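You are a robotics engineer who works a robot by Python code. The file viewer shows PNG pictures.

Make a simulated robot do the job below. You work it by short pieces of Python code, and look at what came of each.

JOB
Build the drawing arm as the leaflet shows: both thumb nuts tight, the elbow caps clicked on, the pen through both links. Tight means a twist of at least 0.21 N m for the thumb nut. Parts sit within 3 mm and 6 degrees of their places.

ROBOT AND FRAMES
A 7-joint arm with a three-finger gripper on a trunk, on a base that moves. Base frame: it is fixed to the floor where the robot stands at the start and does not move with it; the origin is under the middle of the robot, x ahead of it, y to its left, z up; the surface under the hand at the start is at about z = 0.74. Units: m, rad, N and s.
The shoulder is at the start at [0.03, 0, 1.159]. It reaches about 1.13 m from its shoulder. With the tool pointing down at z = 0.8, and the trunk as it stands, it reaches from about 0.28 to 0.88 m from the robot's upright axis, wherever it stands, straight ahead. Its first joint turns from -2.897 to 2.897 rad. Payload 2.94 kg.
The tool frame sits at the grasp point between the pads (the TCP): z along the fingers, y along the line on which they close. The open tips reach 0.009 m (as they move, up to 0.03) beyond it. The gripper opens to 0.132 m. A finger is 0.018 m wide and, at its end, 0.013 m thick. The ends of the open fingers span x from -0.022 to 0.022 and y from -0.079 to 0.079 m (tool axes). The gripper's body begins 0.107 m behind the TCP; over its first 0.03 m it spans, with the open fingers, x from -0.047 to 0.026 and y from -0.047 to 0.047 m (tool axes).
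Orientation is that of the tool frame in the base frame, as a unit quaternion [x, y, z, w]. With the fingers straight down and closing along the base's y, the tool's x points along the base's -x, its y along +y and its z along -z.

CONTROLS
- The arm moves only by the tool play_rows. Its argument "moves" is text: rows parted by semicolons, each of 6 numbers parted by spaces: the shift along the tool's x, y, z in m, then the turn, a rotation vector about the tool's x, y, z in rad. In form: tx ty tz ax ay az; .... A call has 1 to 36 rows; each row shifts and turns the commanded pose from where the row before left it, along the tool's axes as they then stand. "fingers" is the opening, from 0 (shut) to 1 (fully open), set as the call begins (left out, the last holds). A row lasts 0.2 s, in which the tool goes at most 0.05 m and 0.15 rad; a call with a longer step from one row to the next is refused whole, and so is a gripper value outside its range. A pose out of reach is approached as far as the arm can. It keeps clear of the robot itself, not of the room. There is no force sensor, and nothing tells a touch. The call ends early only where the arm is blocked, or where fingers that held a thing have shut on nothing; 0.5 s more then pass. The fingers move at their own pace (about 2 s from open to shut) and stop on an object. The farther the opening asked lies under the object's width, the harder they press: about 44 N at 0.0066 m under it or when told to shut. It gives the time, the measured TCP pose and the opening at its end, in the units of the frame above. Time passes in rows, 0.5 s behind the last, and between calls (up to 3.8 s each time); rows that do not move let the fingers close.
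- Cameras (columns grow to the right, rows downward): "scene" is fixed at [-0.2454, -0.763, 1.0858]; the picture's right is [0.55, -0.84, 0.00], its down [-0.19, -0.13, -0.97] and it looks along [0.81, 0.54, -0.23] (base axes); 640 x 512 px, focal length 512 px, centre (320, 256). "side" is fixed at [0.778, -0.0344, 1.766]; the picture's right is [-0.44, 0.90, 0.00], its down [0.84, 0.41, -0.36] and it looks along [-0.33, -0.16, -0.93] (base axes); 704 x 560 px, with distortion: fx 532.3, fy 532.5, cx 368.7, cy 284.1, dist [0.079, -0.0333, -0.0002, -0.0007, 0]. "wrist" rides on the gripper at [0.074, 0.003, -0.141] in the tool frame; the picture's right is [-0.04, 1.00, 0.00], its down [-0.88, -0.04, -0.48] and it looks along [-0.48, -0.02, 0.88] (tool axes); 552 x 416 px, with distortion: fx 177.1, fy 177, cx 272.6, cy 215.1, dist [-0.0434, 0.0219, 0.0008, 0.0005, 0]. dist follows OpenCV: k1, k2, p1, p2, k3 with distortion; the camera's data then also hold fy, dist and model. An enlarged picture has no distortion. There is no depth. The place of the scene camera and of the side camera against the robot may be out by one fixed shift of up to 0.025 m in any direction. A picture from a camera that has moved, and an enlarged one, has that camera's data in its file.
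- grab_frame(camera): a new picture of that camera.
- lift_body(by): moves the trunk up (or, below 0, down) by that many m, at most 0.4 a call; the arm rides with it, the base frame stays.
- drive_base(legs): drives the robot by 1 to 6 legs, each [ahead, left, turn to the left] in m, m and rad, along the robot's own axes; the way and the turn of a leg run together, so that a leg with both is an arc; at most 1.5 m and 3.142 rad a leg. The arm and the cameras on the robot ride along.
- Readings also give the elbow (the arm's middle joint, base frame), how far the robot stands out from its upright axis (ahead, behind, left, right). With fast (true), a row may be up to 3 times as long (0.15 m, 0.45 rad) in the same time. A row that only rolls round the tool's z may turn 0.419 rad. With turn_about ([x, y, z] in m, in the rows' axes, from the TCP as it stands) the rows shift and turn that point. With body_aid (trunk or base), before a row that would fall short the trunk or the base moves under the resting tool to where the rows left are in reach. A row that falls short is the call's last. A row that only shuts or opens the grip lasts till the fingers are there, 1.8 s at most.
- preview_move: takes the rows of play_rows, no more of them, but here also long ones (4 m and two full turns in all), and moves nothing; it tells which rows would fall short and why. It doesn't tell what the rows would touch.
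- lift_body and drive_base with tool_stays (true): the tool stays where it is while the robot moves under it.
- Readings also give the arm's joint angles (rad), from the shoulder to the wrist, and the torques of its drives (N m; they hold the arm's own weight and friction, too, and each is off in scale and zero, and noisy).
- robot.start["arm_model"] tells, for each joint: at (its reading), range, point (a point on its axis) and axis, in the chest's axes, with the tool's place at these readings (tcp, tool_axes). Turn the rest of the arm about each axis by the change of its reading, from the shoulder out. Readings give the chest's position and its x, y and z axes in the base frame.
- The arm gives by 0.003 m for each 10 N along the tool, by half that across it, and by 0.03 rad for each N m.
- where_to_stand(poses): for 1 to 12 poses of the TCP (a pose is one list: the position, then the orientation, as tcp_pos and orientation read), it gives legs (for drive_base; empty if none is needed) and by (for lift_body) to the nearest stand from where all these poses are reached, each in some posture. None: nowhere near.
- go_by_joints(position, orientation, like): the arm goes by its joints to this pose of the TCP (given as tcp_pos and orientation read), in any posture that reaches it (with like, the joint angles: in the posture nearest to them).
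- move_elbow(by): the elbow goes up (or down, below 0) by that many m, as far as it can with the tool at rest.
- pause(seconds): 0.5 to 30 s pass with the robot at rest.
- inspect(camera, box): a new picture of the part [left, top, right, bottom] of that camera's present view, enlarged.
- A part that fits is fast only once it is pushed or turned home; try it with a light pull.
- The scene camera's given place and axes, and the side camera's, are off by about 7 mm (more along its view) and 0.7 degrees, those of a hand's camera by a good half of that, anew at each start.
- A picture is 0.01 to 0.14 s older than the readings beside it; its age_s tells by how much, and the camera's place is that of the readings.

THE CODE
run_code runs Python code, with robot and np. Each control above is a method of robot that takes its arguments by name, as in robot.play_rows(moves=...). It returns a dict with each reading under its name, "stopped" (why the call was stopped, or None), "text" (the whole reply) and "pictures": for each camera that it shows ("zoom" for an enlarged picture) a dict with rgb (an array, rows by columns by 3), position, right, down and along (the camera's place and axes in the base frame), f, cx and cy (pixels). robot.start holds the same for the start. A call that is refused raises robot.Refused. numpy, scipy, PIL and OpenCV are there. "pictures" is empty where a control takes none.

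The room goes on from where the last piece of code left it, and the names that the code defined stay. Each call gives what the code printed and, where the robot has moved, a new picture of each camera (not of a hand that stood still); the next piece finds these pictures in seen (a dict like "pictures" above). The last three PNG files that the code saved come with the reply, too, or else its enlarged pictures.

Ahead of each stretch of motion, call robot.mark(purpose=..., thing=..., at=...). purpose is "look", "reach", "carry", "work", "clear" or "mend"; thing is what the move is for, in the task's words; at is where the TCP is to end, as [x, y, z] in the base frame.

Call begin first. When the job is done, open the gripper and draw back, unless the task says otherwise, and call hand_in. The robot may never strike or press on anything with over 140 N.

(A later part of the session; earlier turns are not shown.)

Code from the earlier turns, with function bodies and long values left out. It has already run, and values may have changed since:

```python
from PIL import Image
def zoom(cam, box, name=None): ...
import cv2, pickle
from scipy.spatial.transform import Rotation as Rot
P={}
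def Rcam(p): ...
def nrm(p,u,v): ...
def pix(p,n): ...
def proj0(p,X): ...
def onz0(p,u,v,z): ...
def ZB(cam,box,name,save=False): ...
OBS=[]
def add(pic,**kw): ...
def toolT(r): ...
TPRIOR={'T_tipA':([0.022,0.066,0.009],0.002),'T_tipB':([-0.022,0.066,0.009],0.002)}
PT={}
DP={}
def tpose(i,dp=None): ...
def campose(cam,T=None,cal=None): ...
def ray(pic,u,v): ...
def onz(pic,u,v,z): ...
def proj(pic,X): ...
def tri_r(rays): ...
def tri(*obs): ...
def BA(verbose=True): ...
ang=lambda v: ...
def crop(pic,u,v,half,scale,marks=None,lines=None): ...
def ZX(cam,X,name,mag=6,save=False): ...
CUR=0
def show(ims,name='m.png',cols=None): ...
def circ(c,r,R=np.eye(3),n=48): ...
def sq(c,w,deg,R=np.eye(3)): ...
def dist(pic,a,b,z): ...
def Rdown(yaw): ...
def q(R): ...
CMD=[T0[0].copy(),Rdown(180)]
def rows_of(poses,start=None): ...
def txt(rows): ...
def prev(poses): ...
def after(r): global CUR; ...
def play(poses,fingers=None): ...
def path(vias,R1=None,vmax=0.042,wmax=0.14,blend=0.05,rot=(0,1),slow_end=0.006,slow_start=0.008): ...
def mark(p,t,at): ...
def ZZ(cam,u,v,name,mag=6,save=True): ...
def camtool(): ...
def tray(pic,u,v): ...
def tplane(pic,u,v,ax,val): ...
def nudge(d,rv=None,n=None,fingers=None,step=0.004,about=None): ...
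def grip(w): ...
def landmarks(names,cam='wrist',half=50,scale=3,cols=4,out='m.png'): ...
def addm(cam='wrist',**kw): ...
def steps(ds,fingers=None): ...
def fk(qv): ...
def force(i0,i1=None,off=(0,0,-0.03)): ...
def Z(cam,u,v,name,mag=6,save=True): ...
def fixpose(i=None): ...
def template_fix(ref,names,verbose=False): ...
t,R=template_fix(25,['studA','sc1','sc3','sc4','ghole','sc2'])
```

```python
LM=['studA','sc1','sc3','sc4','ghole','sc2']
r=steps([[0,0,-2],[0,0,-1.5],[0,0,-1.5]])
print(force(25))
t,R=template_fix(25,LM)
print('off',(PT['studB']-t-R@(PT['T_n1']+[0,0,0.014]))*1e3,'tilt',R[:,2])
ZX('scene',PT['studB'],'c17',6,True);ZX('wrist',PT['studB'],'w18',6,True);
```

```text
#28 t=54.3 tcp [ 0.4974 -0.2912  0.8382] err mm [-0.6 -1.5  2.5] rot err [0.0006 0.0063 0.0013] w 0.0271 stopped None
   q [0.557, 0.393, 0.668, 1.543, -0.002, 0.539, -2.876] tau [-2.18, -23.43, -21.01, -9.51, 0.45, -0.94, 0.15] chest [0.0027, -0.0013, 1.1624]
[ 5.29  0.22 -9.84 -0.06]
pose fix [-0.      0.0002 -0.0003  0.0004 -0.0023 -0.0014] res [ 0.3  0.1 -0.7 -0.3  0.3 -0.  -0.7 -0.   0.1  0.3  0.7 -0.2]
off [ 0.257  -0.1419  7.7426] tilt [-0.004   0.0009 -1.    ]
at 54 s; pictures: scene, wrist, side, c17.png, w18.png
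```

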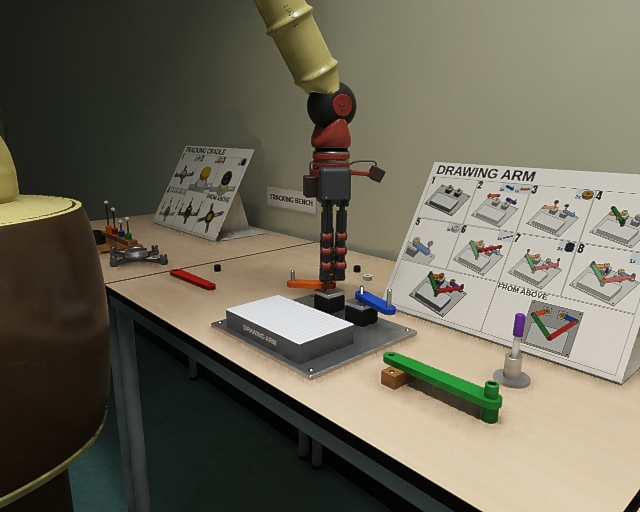

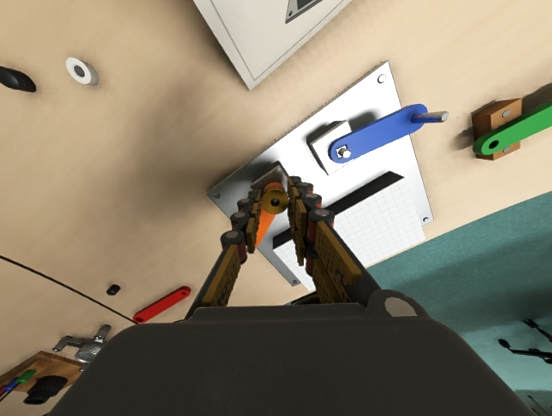

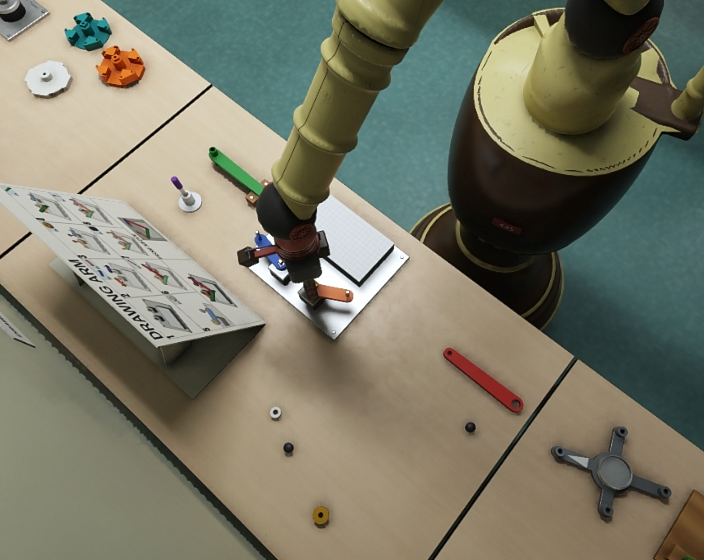

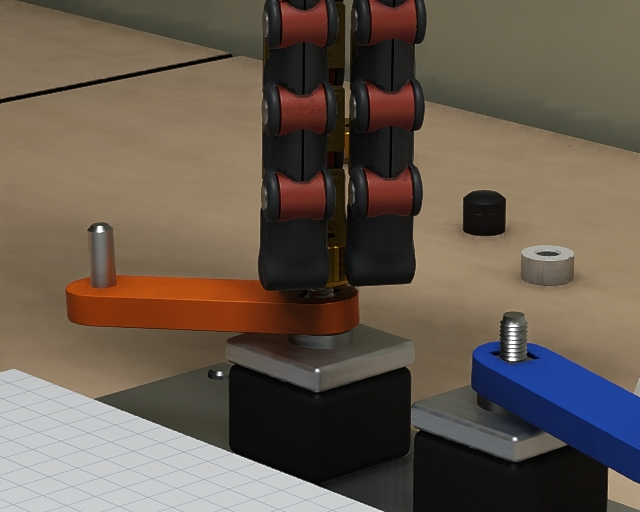

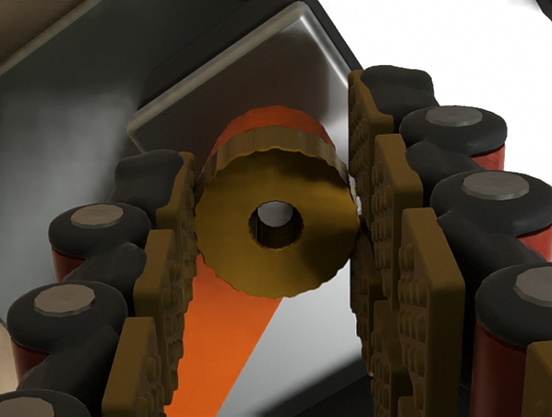

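```python
def roll(a,about,step=0.35,fingers=None,pre=None):
    """turn about the tool's z through the point 'about' (tool frame); pre: a small shift in mm (base frame) in the first row"""
    rows=[]; ab=np.array(about,float)
    if pre is not None:
        a0=np.sign(a)*min(abs(a),0.13); rows.append(np.r_[CMD[1].T@np.array(pre)*1e-3,0,0,a0]); a-=a0
    n=int(np.ceil(abs(a)/step-1e-9)); rows+=[np.array([0,0,0,0,0,a/n]) for _ in range(n)]
    kw={} if fingers is None else dict(fingers=fingers)
    r=robot.play_rows(moves=txt(rows),turn_about=[float(x) for x in ab],**kw)
    for w in rows:
        c=CMD[0]+CMD[1]@(ab+w[:3]); CMD[1]=CMD[1]@Rot.from_rotvec(w[3:]).as_matrix(); CMD[0]=c-CMD[1]@ab
    return after(r)
AB=[-0.0016,0.0002,0]
mark('work','thumb nut',CMD[0])
r=roll(2.3,AB,pre=[-0.7,0,0.3])
print(force(25))
t,R=template_fix(25,LM,True)
print('off',(PT['studB']-t-R@(PT['T_n1']+[0,0,0.014]))*1e3,'tilt',R[:,2])
ZX('scene',PT['studB'],'c17',6,True);ZX('wrist',PT['studB'],'w18',6,True);
```

```text
#29 t=56.3 tcp [ 0.4939 -0.2906  0.8388] err mm [-0.6 -1.7  2.8] rot err [-0.      0.004   0.0047] w 0.0267 stopped None
   q [0.559, 0.386, 0.674, 1.55, -0.003, 0.532, -0.581] tau [-1.8, -24.61, -19.95, -7.31, 0.4, 0.15, 0.12] chest [0.0039, -0.0018, 1.1612]
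[ 1.7   1.99 -6.65 -0.04]
studA 0.35300592 -2 -12
sc3 0.60821676 -8 -18
sc4 0.29268837 12 15
sc2 0.75018716 24 12
pose fix [ 0.0007 -0.0005 -0.0013  0.001  -0.0001  0.0181] res [ 1.9  2.8 -1.4 -1.9]
Traceback (most recent call last):
  File "code45", line 17, in <module>
    t,R=template_fix(25,LM,True)
        ~~~~~~~~~~~~^^^^^^^^^^^^
  File "code42", line 20, in template_fix
    return fixpose()
  File "code39", line 11, in fixpose
    T=_fix(i); assert np.abs(DP[i][:3]).max()<0.003 and np.abs(DP[i][3:]).max()<0.008,'bad fit'; return T
                      ^^^^^^^^^^^^^^^^^^^^^^^^^^^^^^^^^^^^^^^^^^^^^^^^^^^^^^^^^^^^^^^
AssertionError: bad fit
at 56 s; pictures: scene, wrist, side, 259_zoom.png, 260_zoom.png, 261_zoom.png
```

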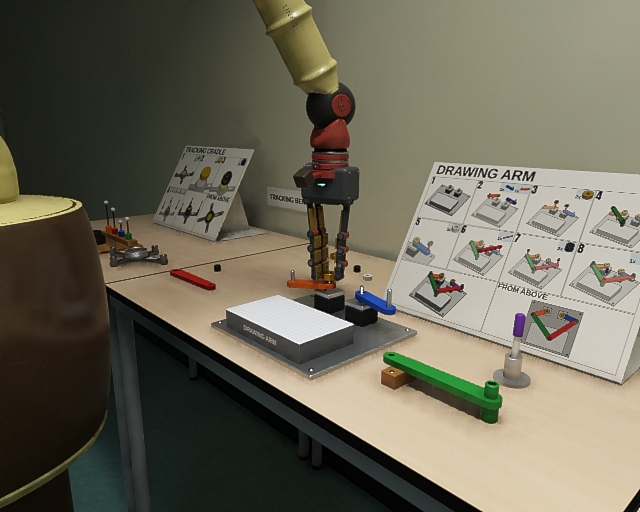

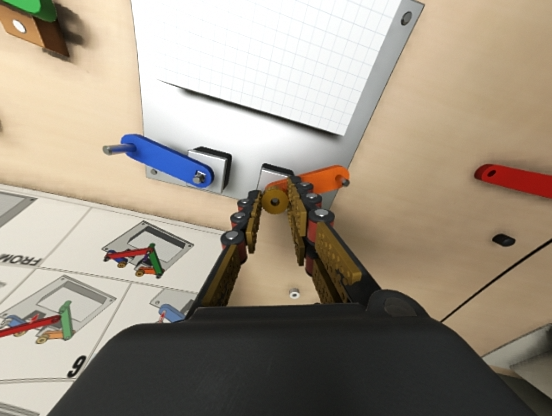

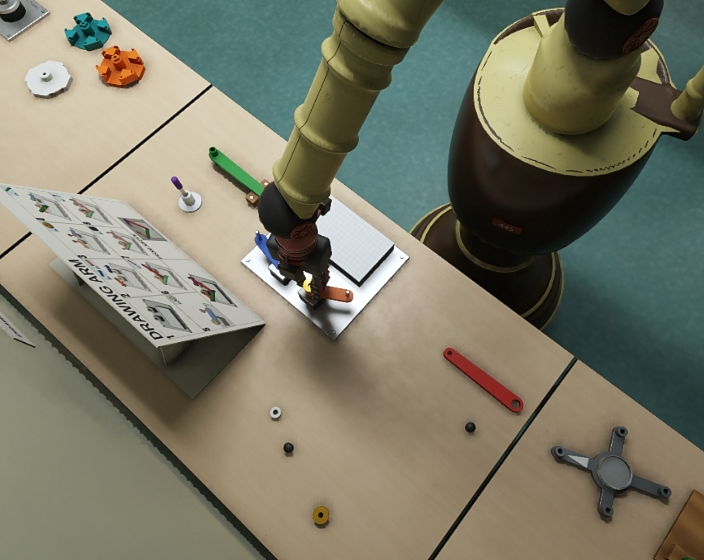

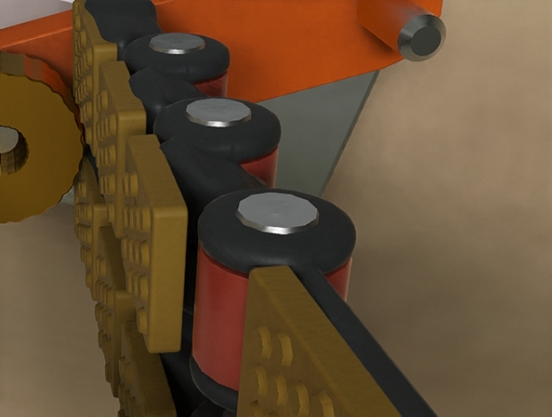

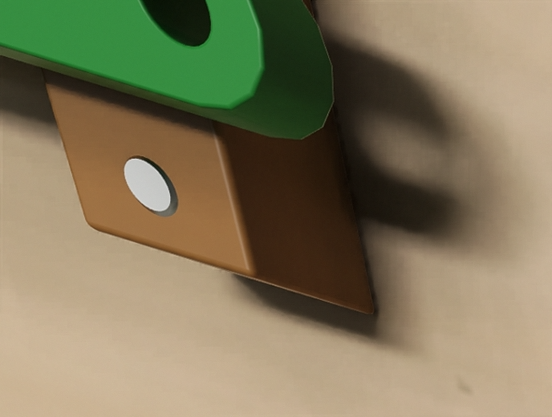

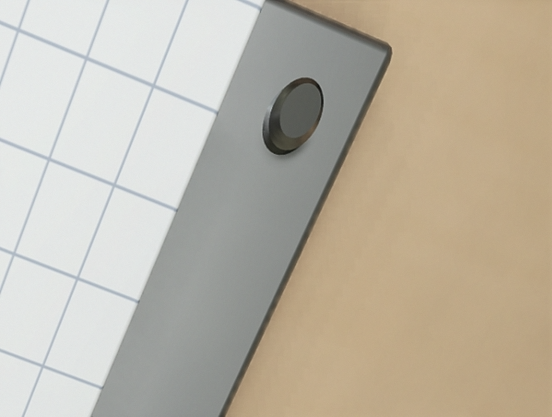

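```python
OBS[:]=[o for o in OBS if P[o[0]]['pose']!=29]; DP.pop(29)
ZX('scene',PT['studB'],'c18',6,False)
u,v=proj('c18',PT['studB'])[0]
def nutview(stud,name,out='m2.png'):
    ZX('scene',PT[stud],name,6,False); u,v=proj(name,PT[stud]-[0,0,.005])[0]
    o,Rc=campose('scene'); d=PT[stud]-o; side=np.cross(d,[0,0,1]); side/=np.linalg.norm(side)
    show([crop(name,u,v,70,4.5),crop(name,u,v,70,4.5,lines=[proj(name,circ(PT[stud]+[0,0,h],0.014)) for h in(0.001,0.006)])],out)
nutview('studB','c18')
landmarks(['studA','sc3','sc2','rsm','spacer','T_n1'],cols=3)
```

```text
at 56 s; pictures: m2.png, m.png
```

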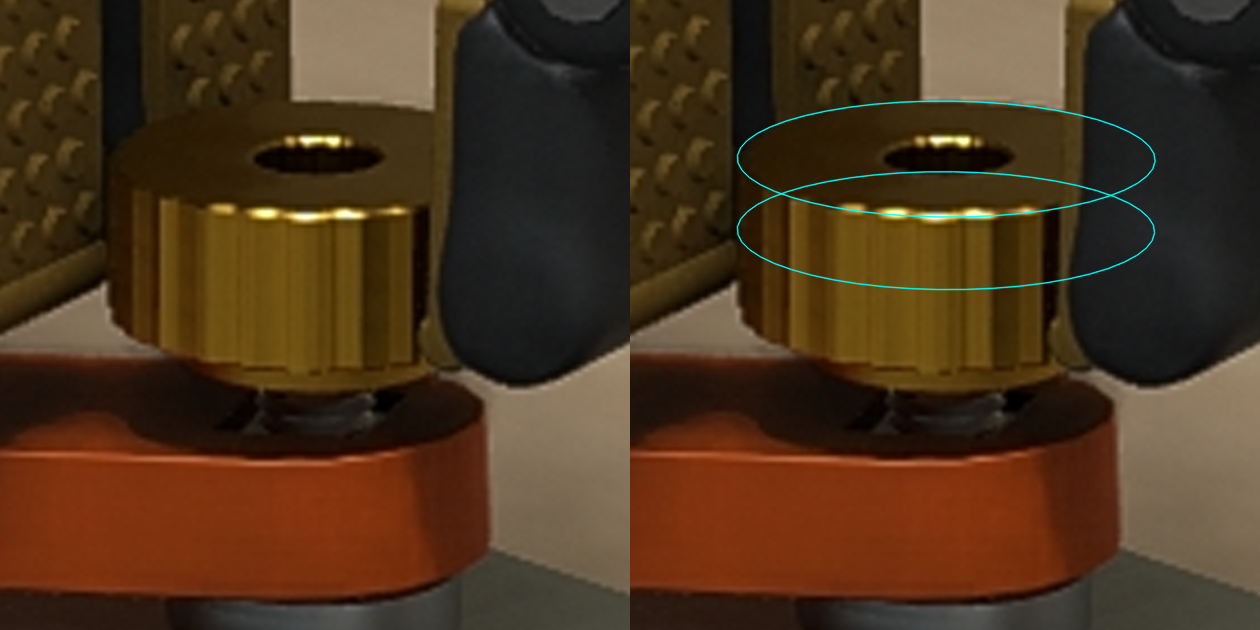

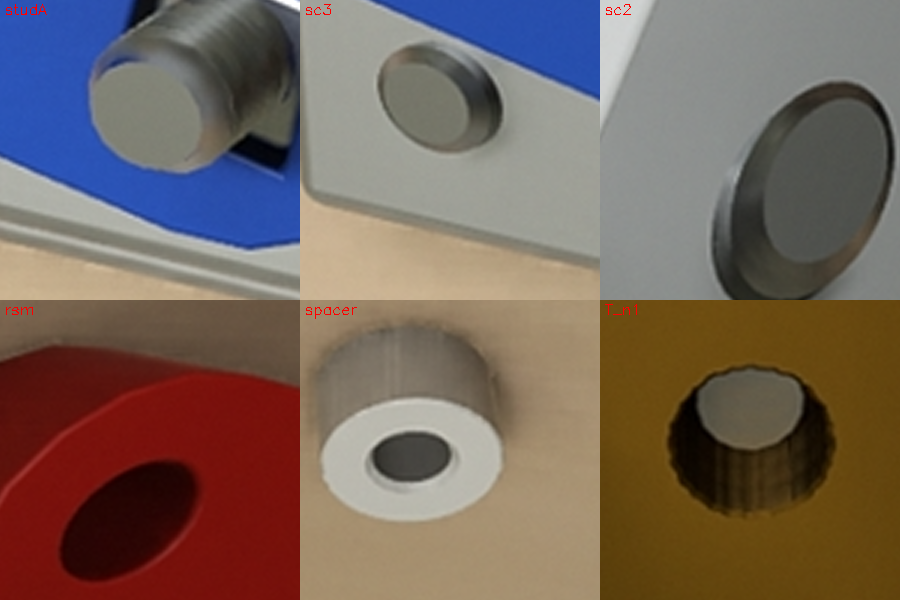

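```python
r=roll(3.45,AB,pre=[-0.2,-0.3,0],step=0.4)
print(force(25))
nutview('studB','c18')
ZX('wrist',PT['studB'],'w18',6,True);
```

```text
#30 t=58.9 tcp [ 0.4973 -0.2904  0.836 ] err mm [-0.2 -1.2 -0. ] rot err [ 0.0028  0.0056 -0.0018] w 0.0267 stopped None
   q [0.555, 0.393, 0.672, 1.541, -0.002, 0.538, 2.875] tau [-2.41, -25.08, -21.97, -9.85, 0.48, -0.9, 0.04] chest [0.0034, -0.0013, 1.162]
[ 5.37  0.84 -7.21  0.04]
at 59 s; pictures: scene, wrist, side, m2.png, w18.png
```

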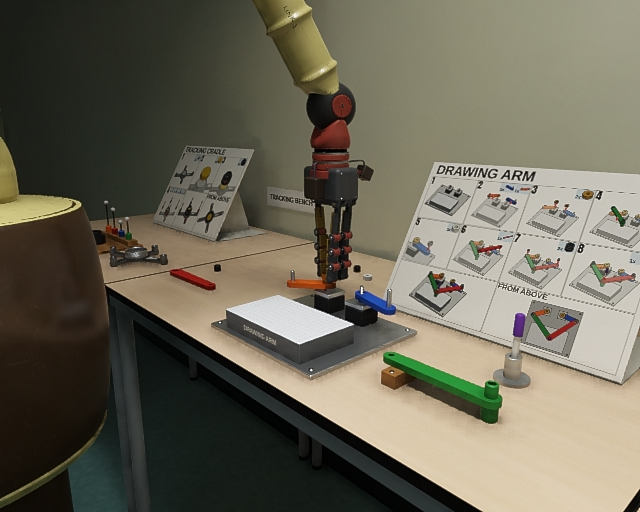

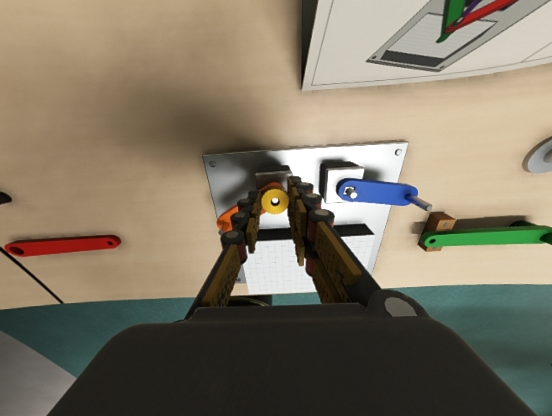

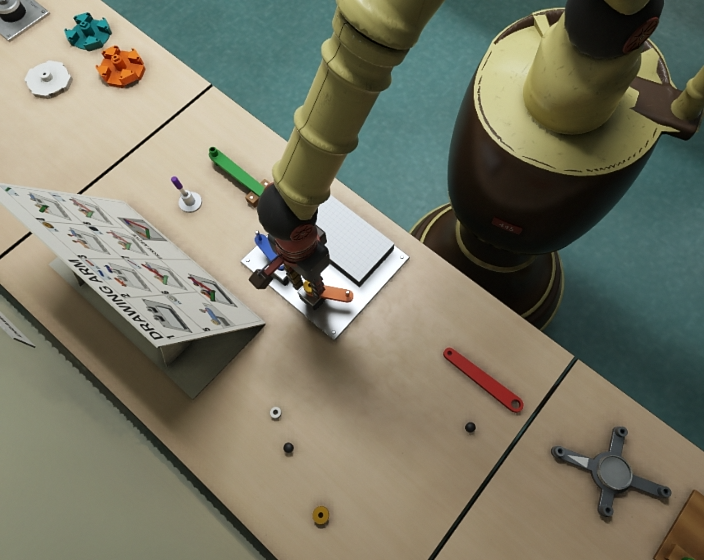

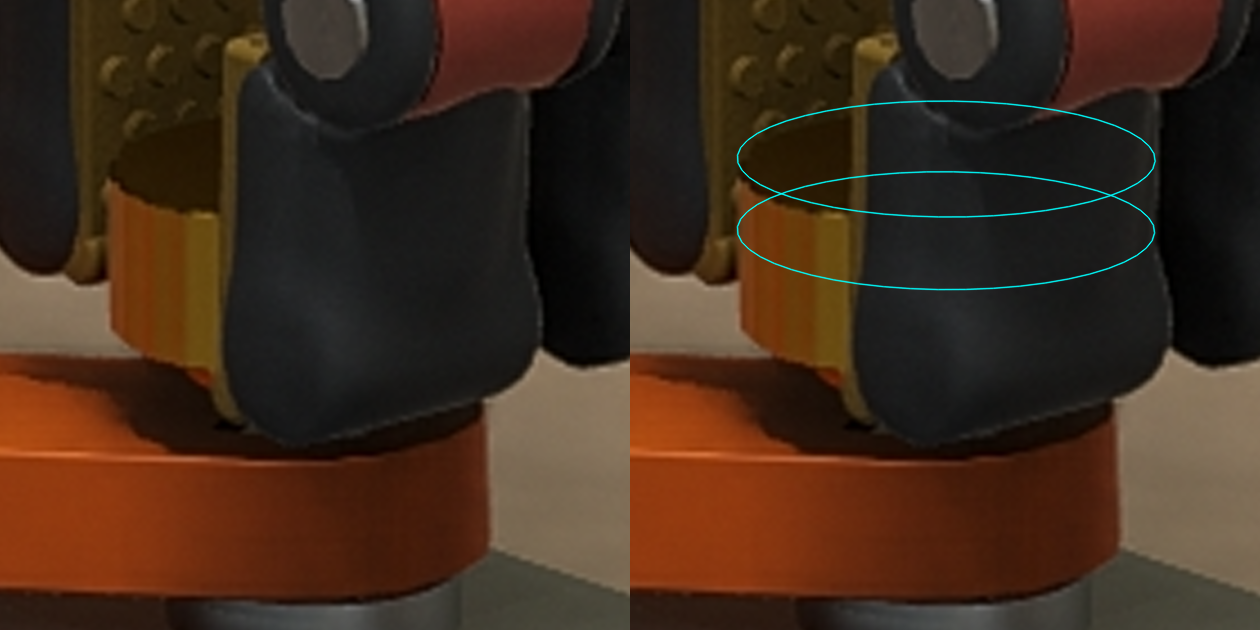

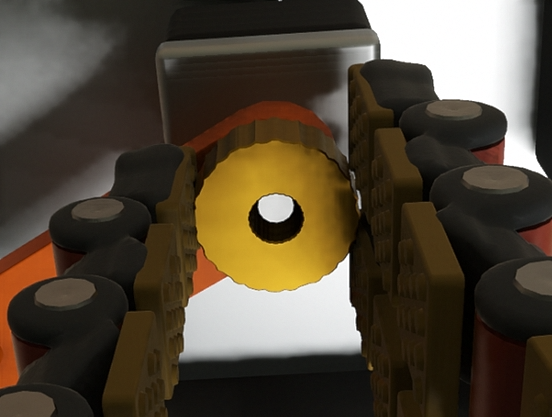

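```python
r=steps([[-0.7,-0.1,2.3]],0.040/0.132)
if r['gripper_width']<0.032: grip(0.040)
r=roll(-5.75,AB,step=0.415)
FREE=CUR
nutview('studB','c18')
ZX('wrist',PT['studB'],'w18',6,True);
```

```text
#31 t=59.8 tcp [ 0.499  -0.2904  0.8358] err mm [ 2.2 -1.1 -2.5] rot err [0.0011 0.0079 0.0002] w 0.0395 stopped None
   q [0.559, 0.393, 0.672, 1.541, 0.0, 0.538, 2.873] tau [0.81, -27.07, -23.13, -9.22, 0.03, 0.39, 0.05] chest [0.0042, -0.0017, 1.1612]
#32 t=63.1 tcp [ 0.4975 -0.2917  0.8371] err mm [ 1.1 -1.6 -1.2] rot err [-0.0029  0.0034  0.0058] w 0.0395 stopped None
   q [0.559, 0.389, 0.672, 1.548, -0.005, 0.531, -2.88] tau [0.95, -27.75, -22.92, -8.62, 0.04, 0.41, 0.11] chest [0.0043, -0.0017, 1.1612]
at 63 s; pictures: scene, wrist, side, m2.png, w18.png
```

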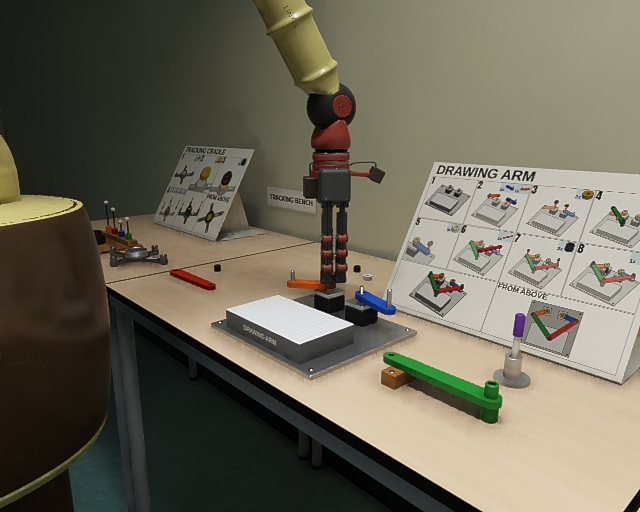

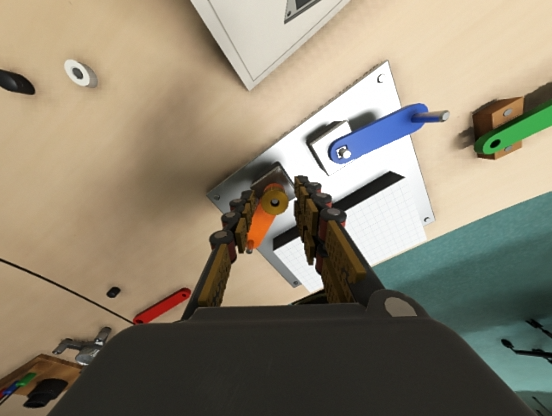

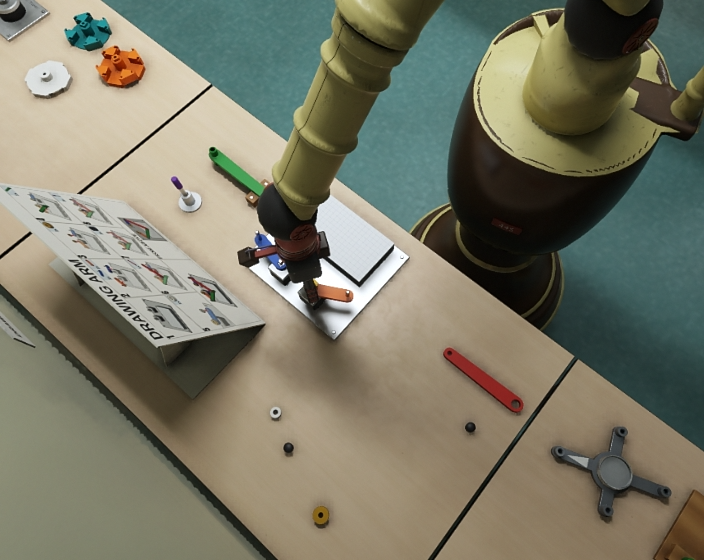

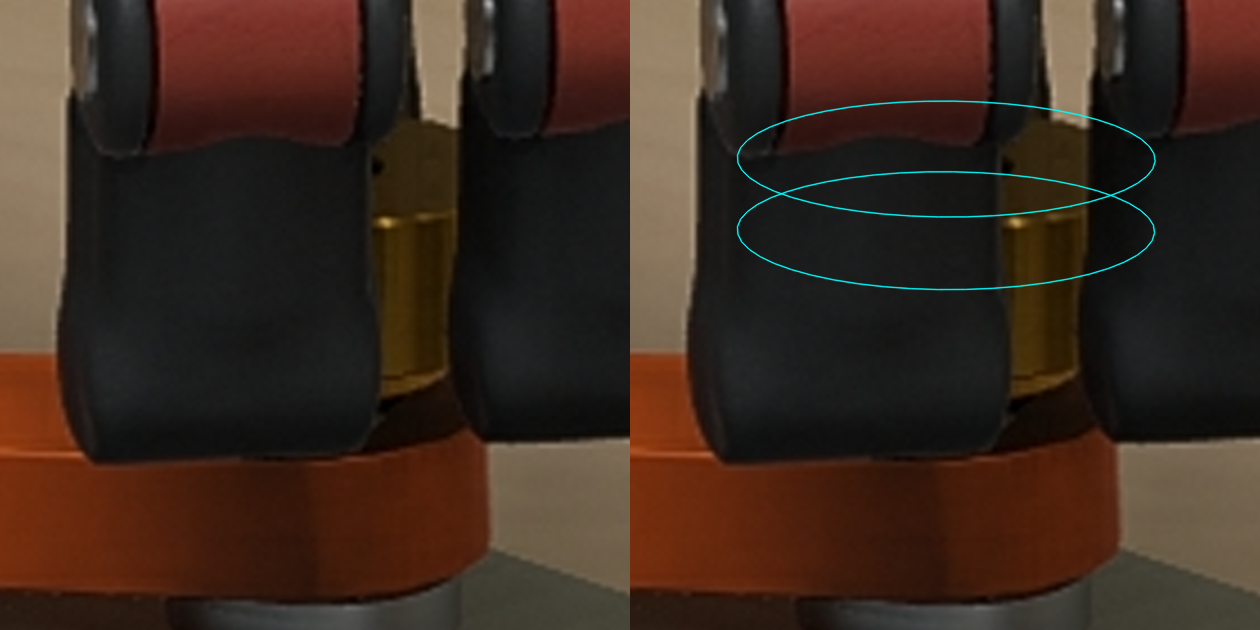

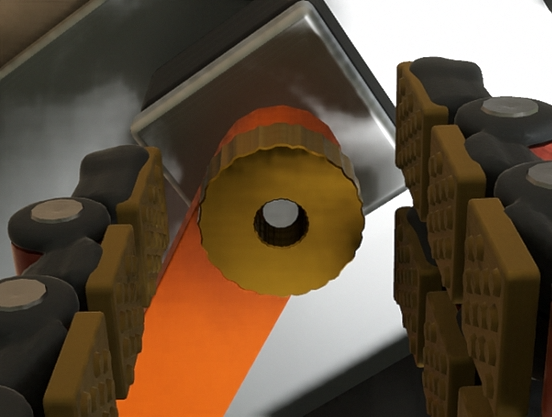

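```python
grip(0.0235)
r=roll(2.2,AB,pre=[-0.2,0.2,-1.2],step=0.415)
print(force(FREE))
nutview('studB','c18','m1.png')
if abs(r['joint torques'][6]-0.07)<0.15:
    r=roll(3.6,AB,step=0.415); print(force(FREE))
    nutview('studB','c18')
```

```text
#33 t=64.6 tcp [ 0.4977 -0.2919  0.8373] err mm [ 1.3 -1.8 -1. ] rot err [-0.0013  0.0071 -0.0023] w 0.0276 stopped None
   q [0.559, 0.393, 0.67, 1.543, -0.005, 0.536, -2.873] tau [-0.09, -26.24, -22.75, -9.39, 0.09, 0.06, 0.13] chest [0.0037, -0.0016, 1.1612]
#34 t=66.3 tcp [ 0.4939 -0.2913  0.8366] err mm [ 0.5 -2.1 -0.5] rot err [-0.0041  0.0018 -0.0032] w 0.0276 stopped None
   q [0.559, 0.382, 0.675, 1.555, -0.007, 0.524, -0.67] tau [-1.07, -25.34, -20.47, -7.25, 0.5, 0.97, 0.03] chest [0.004, -0.002, 1.1612]
[ 0.46  3.89 -2.96  0.08]
#35 t=68.5 tcp [ 0.4984 -0.2902  0.8357] err mm [ 1.8 -1.  -1.4] rot err [0.     0.     0.0016] w 0.0276 stopped None
   q [0.559, 0.386, 0.677, 1.546, 0.003, 0.525, 2.916] tau [0.31, -26.97, -21.25, -6.94, 0.16, 1.04, 0.12] chest [0.0058, -0.0011, 1.1607]
[-1.38  1.98 -0.57 -0.  ]
at 68 s; pictures: scene, wrist, side, m1.png, m2.png
```

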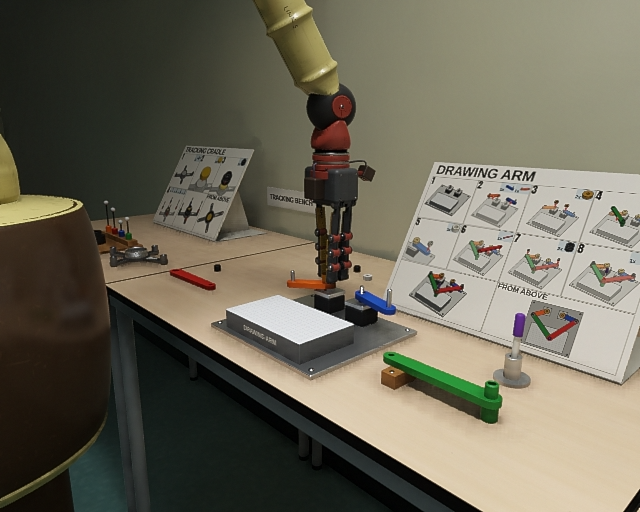

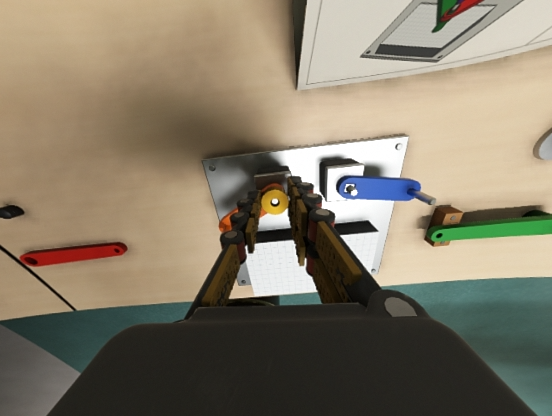

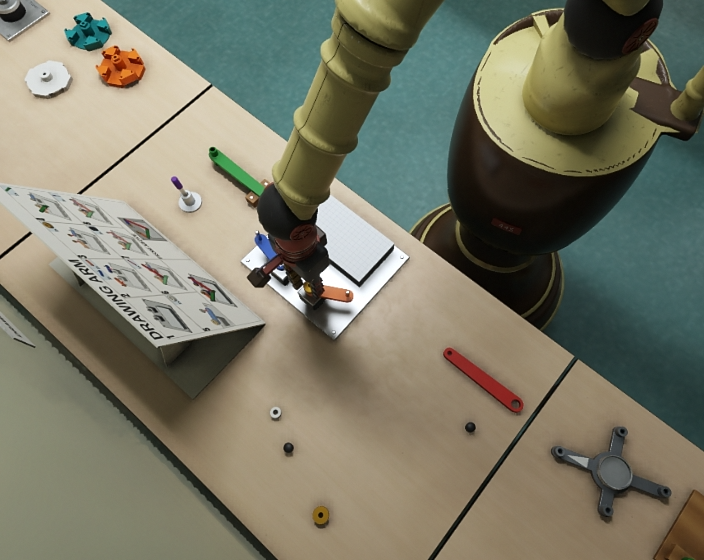

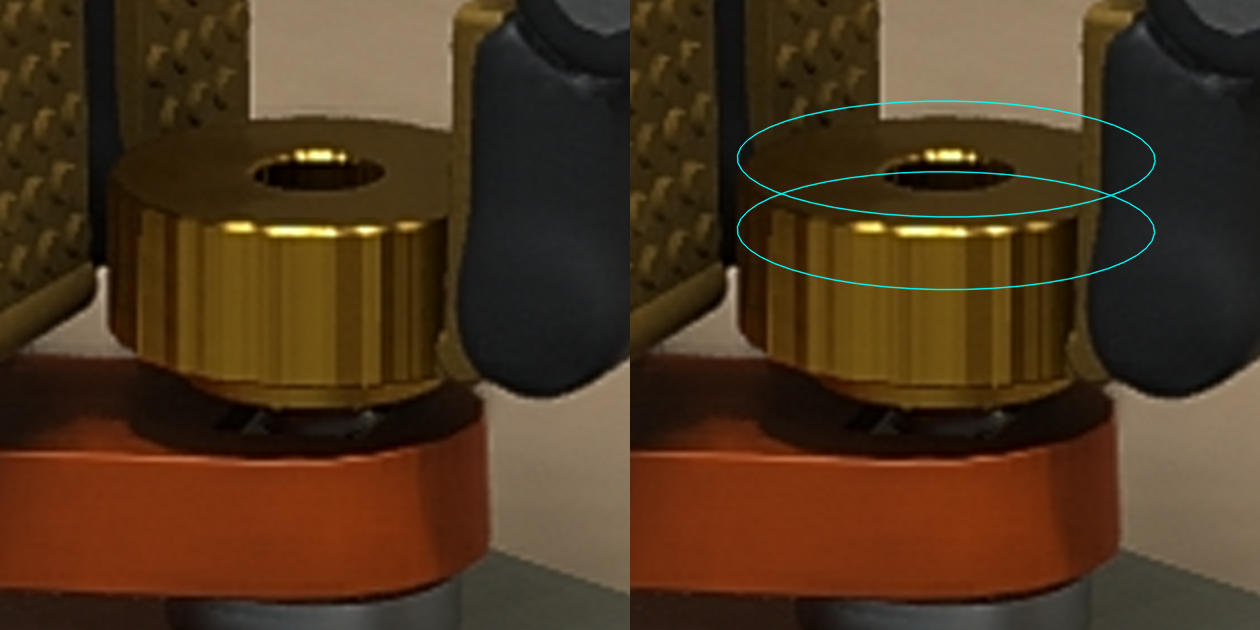

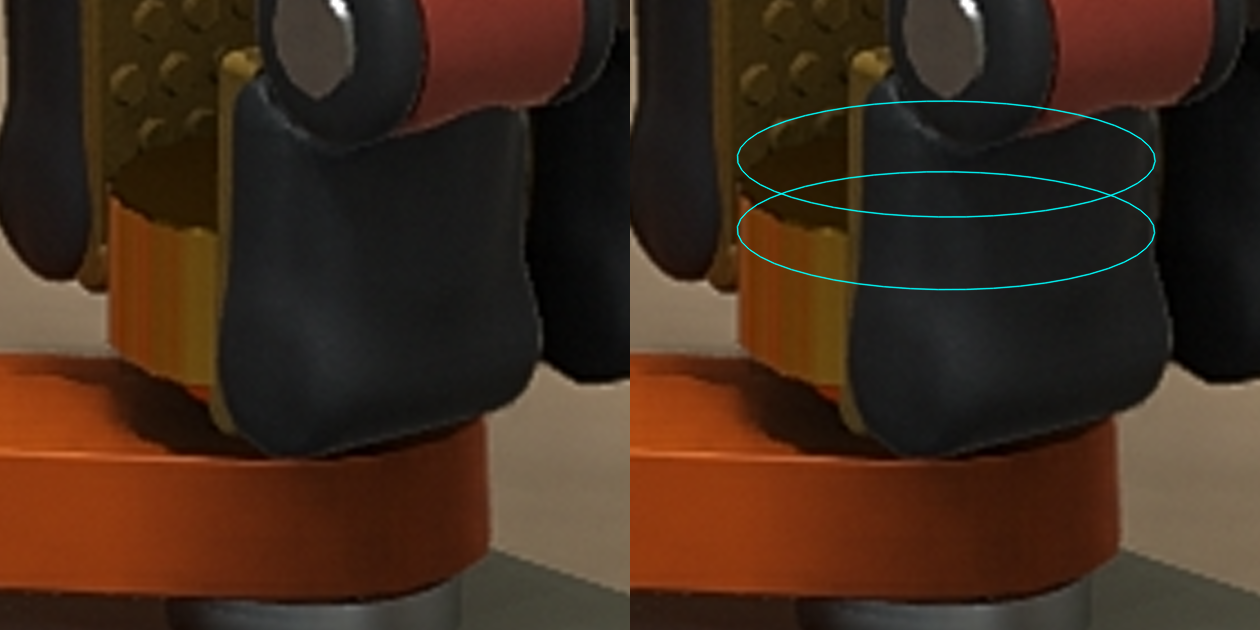

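```python
def rewind(a,dz=0.3,g=0.0235):
    global FREE
    r=steps([[0,0,dz]],0.039/0.132) if dz else grip(0.039)
    if r['gripper_width']<0.032: grip(0.039)
    roll(-a,AB,step=0.415); FREE=CUR
    return grip(g)
rewind(5.8,0)
r=roll(5.8,AB,pre=[0,-0.2,-1.1],step=0.415); print(force(FREE))
nutview('studB','c18','m1.png')
assert abs(r['joint torques'][6]-0.07)<0.12
rewind(5.8,0)
r=roll(2.2,AB,pre=[0,0,-1.0],step=0.415); print(force(FREE))
nutview('studB','c18')
```

```text
#36 t=69.2 tcp [ 0.4971 -0.2884  0.8361] err mm [ 0.5  0.8 -1. ] rot err [ 0.002  -0.0003 -0.0004] w 0.0387 stopped None
   q [0.557, 0.386, 0.677, 1.548, 0.003, 0.527, 2.92] tau [0.94, -26.92, -23.01, -9.25, 0.06, 0.35, 0.04] chest [0.0047, -0.0014, 1.1611]
#37 t=72.6 tcp [ 0.4963 -0.2904  0.8345] err mm [ 0.1 -0.5 -2.6] rot err [0.0008 0.0018 0.0058] w 0.0385 stopped None
   q [0.559, 0.391, 0.674, 1.548, 0.0, 0.527, -2.885] tau [0.67, -27.77, -23.12, -8.85, 0.0, 0.36, 0.06] chest [0.0046, -0.0014, 1.1611]
#38 t=74.0 tcp [ 0.4964 -0.2908  0.8345] err mm [ 0.2 -0.9 -2.6] rot err [-0.0029  0.0034  0.004 ] w 0.0272 stopped None
   q [0.557, 0.391, 0.674, 1.548, -0.003, 0.529, -2.88] tau [-1.37, -28.17, -22.35, -8.13, 0.22, 0.6, 0.08] chest [0.0048, -0.0015, 1.1621]
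#39 t=77.5 tcp [ 0.4964 -0.2916  0.8345] err mm [-0.2 -2.2 -1.5] rot err [-0.0016  0.0023 -0.0024] w 0.0266 stopped None
   q [0.559, 0.393, 0.675, 1.545, 0.002, 0.527, 2.92] tau [0.12, -27.41, -23.47, -9.28, 0.06, 0.31, 0.03] chest [0.0047, -0.0022, 1.1618]
[ 0.68  0.45 -0.08  0.04]
#40 t=78.2 tcp [ 0.4969 -0.2913  0.834 ] err mm [ 0.3 -1.9 -2. ] rot err [0.0046 0.0033 0.0055] w 0.0394 stopped None
   q [0.56, 0.393, 0.675, 1.543, 0.003, 0.531, 2.911] tau [-0.03, -27.16, -23.14, -9.1, -0.11, 0.38, 0.08] chest [0.0046, -0.0024, 1.1618]
#41 t=81.5 tcp [ 0.4952 -0.2916  0.835 ] err mm [-1.  -1.5 -1. ] rot err [0.0071 0.0013 0.0084] w 0.0394 stopped None
   q [0.564, 0.391, 0.675, 1.545, 0.01, 0.531, -2.902] tau [-0.02, -27.53, -22.58, -9.01, -0.19, 0.33, 0.23] chest [0.0047, -0.0021, 1.1618]
#42 t=82.9 tcp [ 0.4955 -0.2898  0.835 ] err mm [-0.7  0.3 -1. ] rot err [ 0.0055 -0.0024  0.004 ] w 0.0271 stopped None
   q [0.564, 0.387, 0.677, 1.548, 0.014, 0.527, -2.899] tau [2.41, -27.66, -23.0, -8.99, -0.41, 0.4, 0.03] chest [0.005, -0.0019, 1.1618]
#43 t=84.6 tcp [ 0.4964 -0.2914  0.8341] err mm [ 3.  -2.  -0.9] rot err [ 0.0025 -0.0079  0.0008] w 0.0271 stopped None
   q [0.564, 0.386, 0.681, 1.55, 0.017, 0.518, -0.703] tau [3.02, -24.61, -20.21, -6.71, -0.71, 1.02, 0.07] chest [0.005, -0.0017, 1.1618]
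[-4.11 -2.2  -3.16  0.11]
at 85 s; pictures: scene, wrist, side, m1.png, m2.png
```

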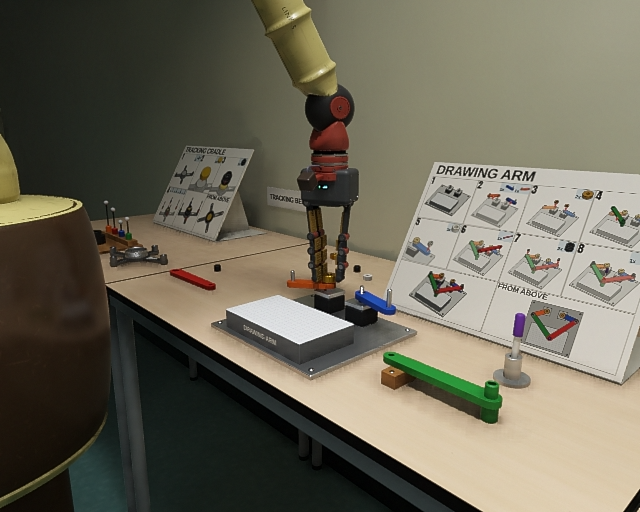

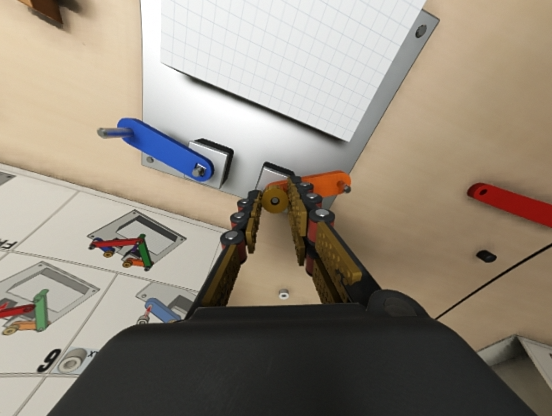

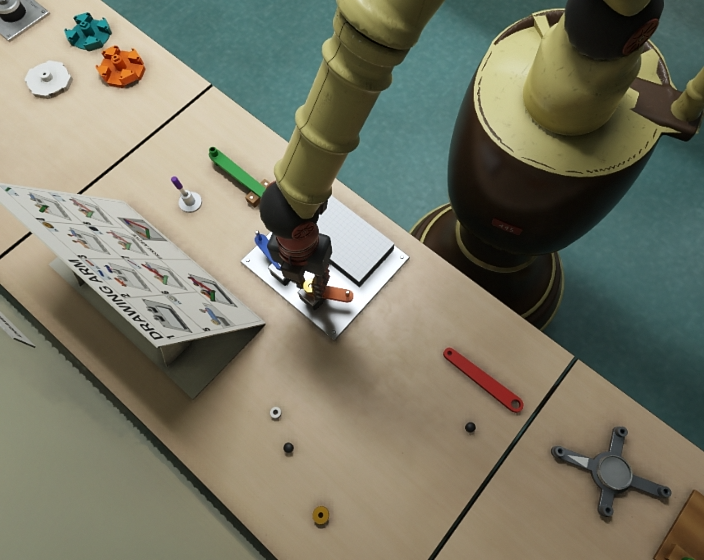

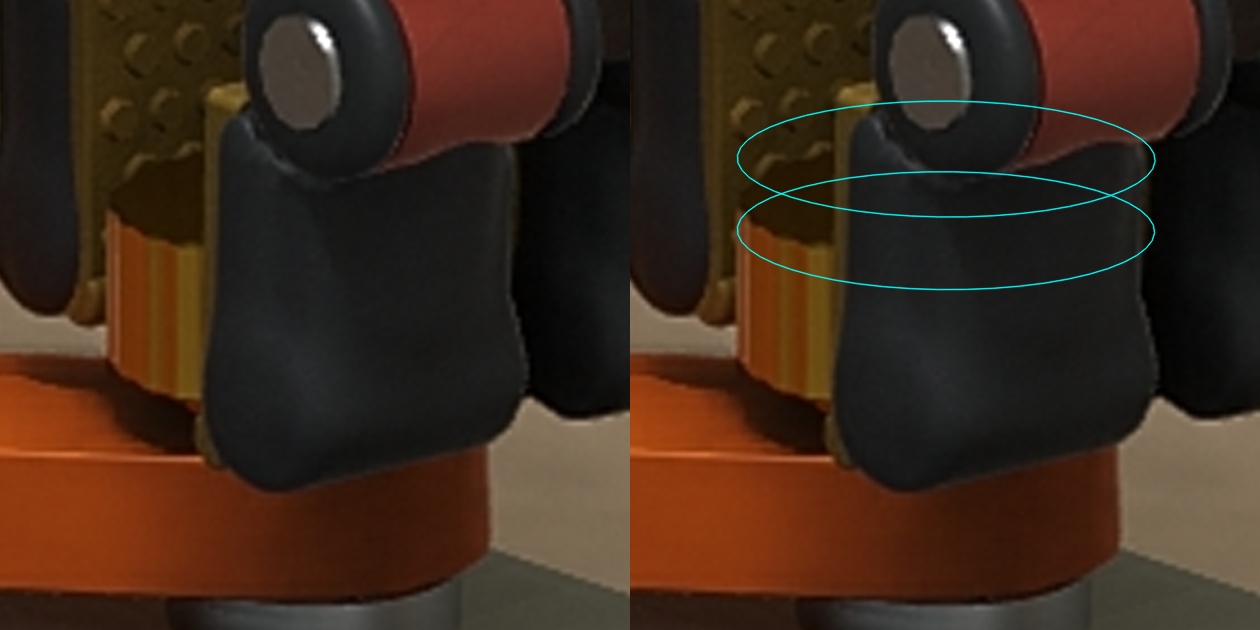

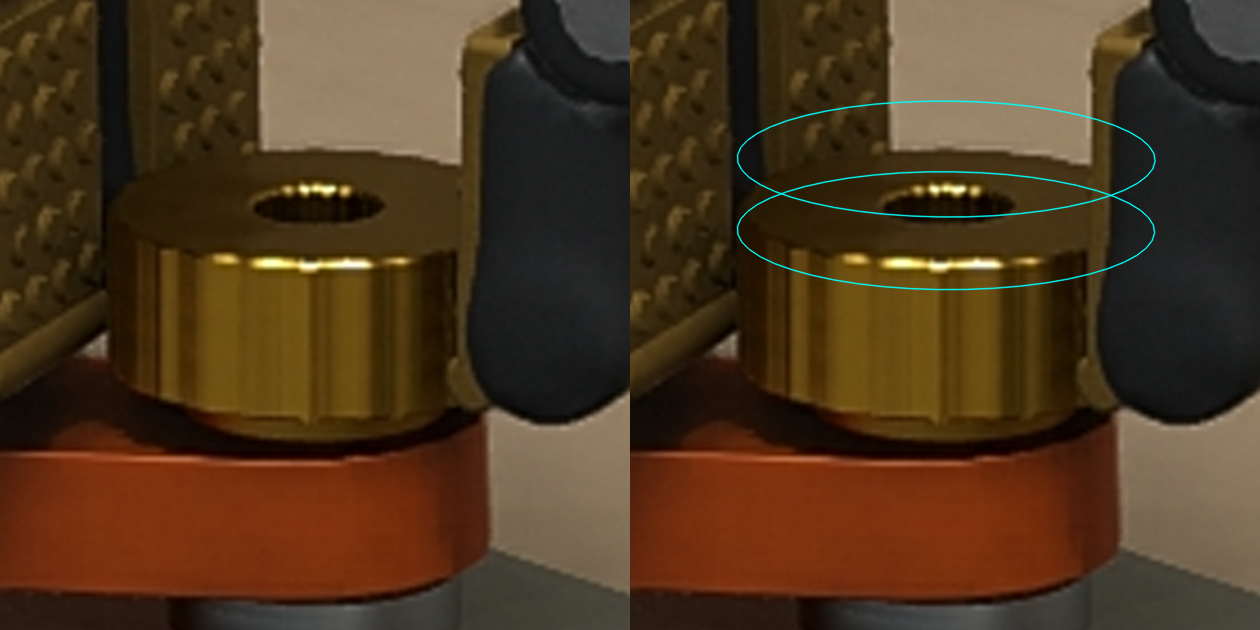

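```python
r=roll(3.6,AB,pre=[0.4,0.2,-0.3],step=0.415); print(force(FREE))
ZX('scene',PT['studB'],'c19',6,True)
assert abs(r['joint torques'][6]-0.07)<0.12
rewind(5.8,0)
r=roll(1.6,AB,step=0.415); print(force(FREE))
nutview('studB','c18'); Image.fromarray(P['c18']['rgb']).save('c18.png')
```

```text
#44 t=87.0 tcp [ 0.4965 -0.2911  0.8342] err mm [-0.5 -1.9 -0.5] rot err [0.0007 0.0039 0.0016] w 0.0271 stopped None
   q [0.557, 0.393, 0.679, 1.541, -0.002, 0.527, 2.918] tau [-1.09, -27.52, -23.67, -10.67, 0.54, -0.78, 0.11] chest [0.0037, -0.0012, 1.1617]
[ 5.17  1.31 -2.35  0.06]
#45 t=87.9 tcp [ 0.4969 -0.2901  0.8319] err mm [-0.1 -0.9 -2.8] rot err [0.0007 0.0039 0.0016] w 0.0392 stopped None
   q [0.559, 0.393, 0.677, 1.541, 0.0, 0.529, 2.918] tau [0.66, -27.38, -22.79, -8.88, 0.03, 0.24, 0.05] chest [0.0052, -0.0015, 1.1612]
#46 t=91.2 tcp [ 0.4972 -0.2903  0.8311] err mm [ 0.6 -0.4 -3.6] rot err [-0.0002  0.0045  0.004 ] w 0.0392 stopped None
   q [0.559, 0.396, 0.677, 1.539, -0.002, 0.529, -2.883] tau [0.48, -28.0, -22.94, -9.02, 0.04, 0.41, 0.08] chest [0.0055, -0.0014, 1.1612]
#47 t=91.9 tcp [ 0.4972 -0.2907  0.8313] err mm [ 0.6 -0.8 -3.4] rot err [0.0006 0.0063 0.004 ] w 0.0268 stopped None
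   q [0.559, 0.398, 0.675, 1.538, -0.002, 0.532, -2.883] tau [-0.7, -27.45, -23.19, -9.34, 0.15, 0.32, 0.08] chest [0.0052, -0.0017, 1.1612]
#48 t=93.1 tcp [ 0.496  -0.2913  0.8325] err mm [ 1.7 -1.3 -2.2] rot err [ 0.0044 -0.0005  0.0026] w 0.0268 stopped None
   q [0.564, 0.389, 0.681, 1.546, 0.007, 0.522, -1.295] tau [1.54, -29.15, -23.11, -8.29, -0.1, 0.73, 0.01] chest [0.0048, -0.0018, 1.1617]
[-1.79 -0.33  2.16  0.05]
at 93 s; pictures: scene, wrist, side, c19.png, m2.png, c18.png
```

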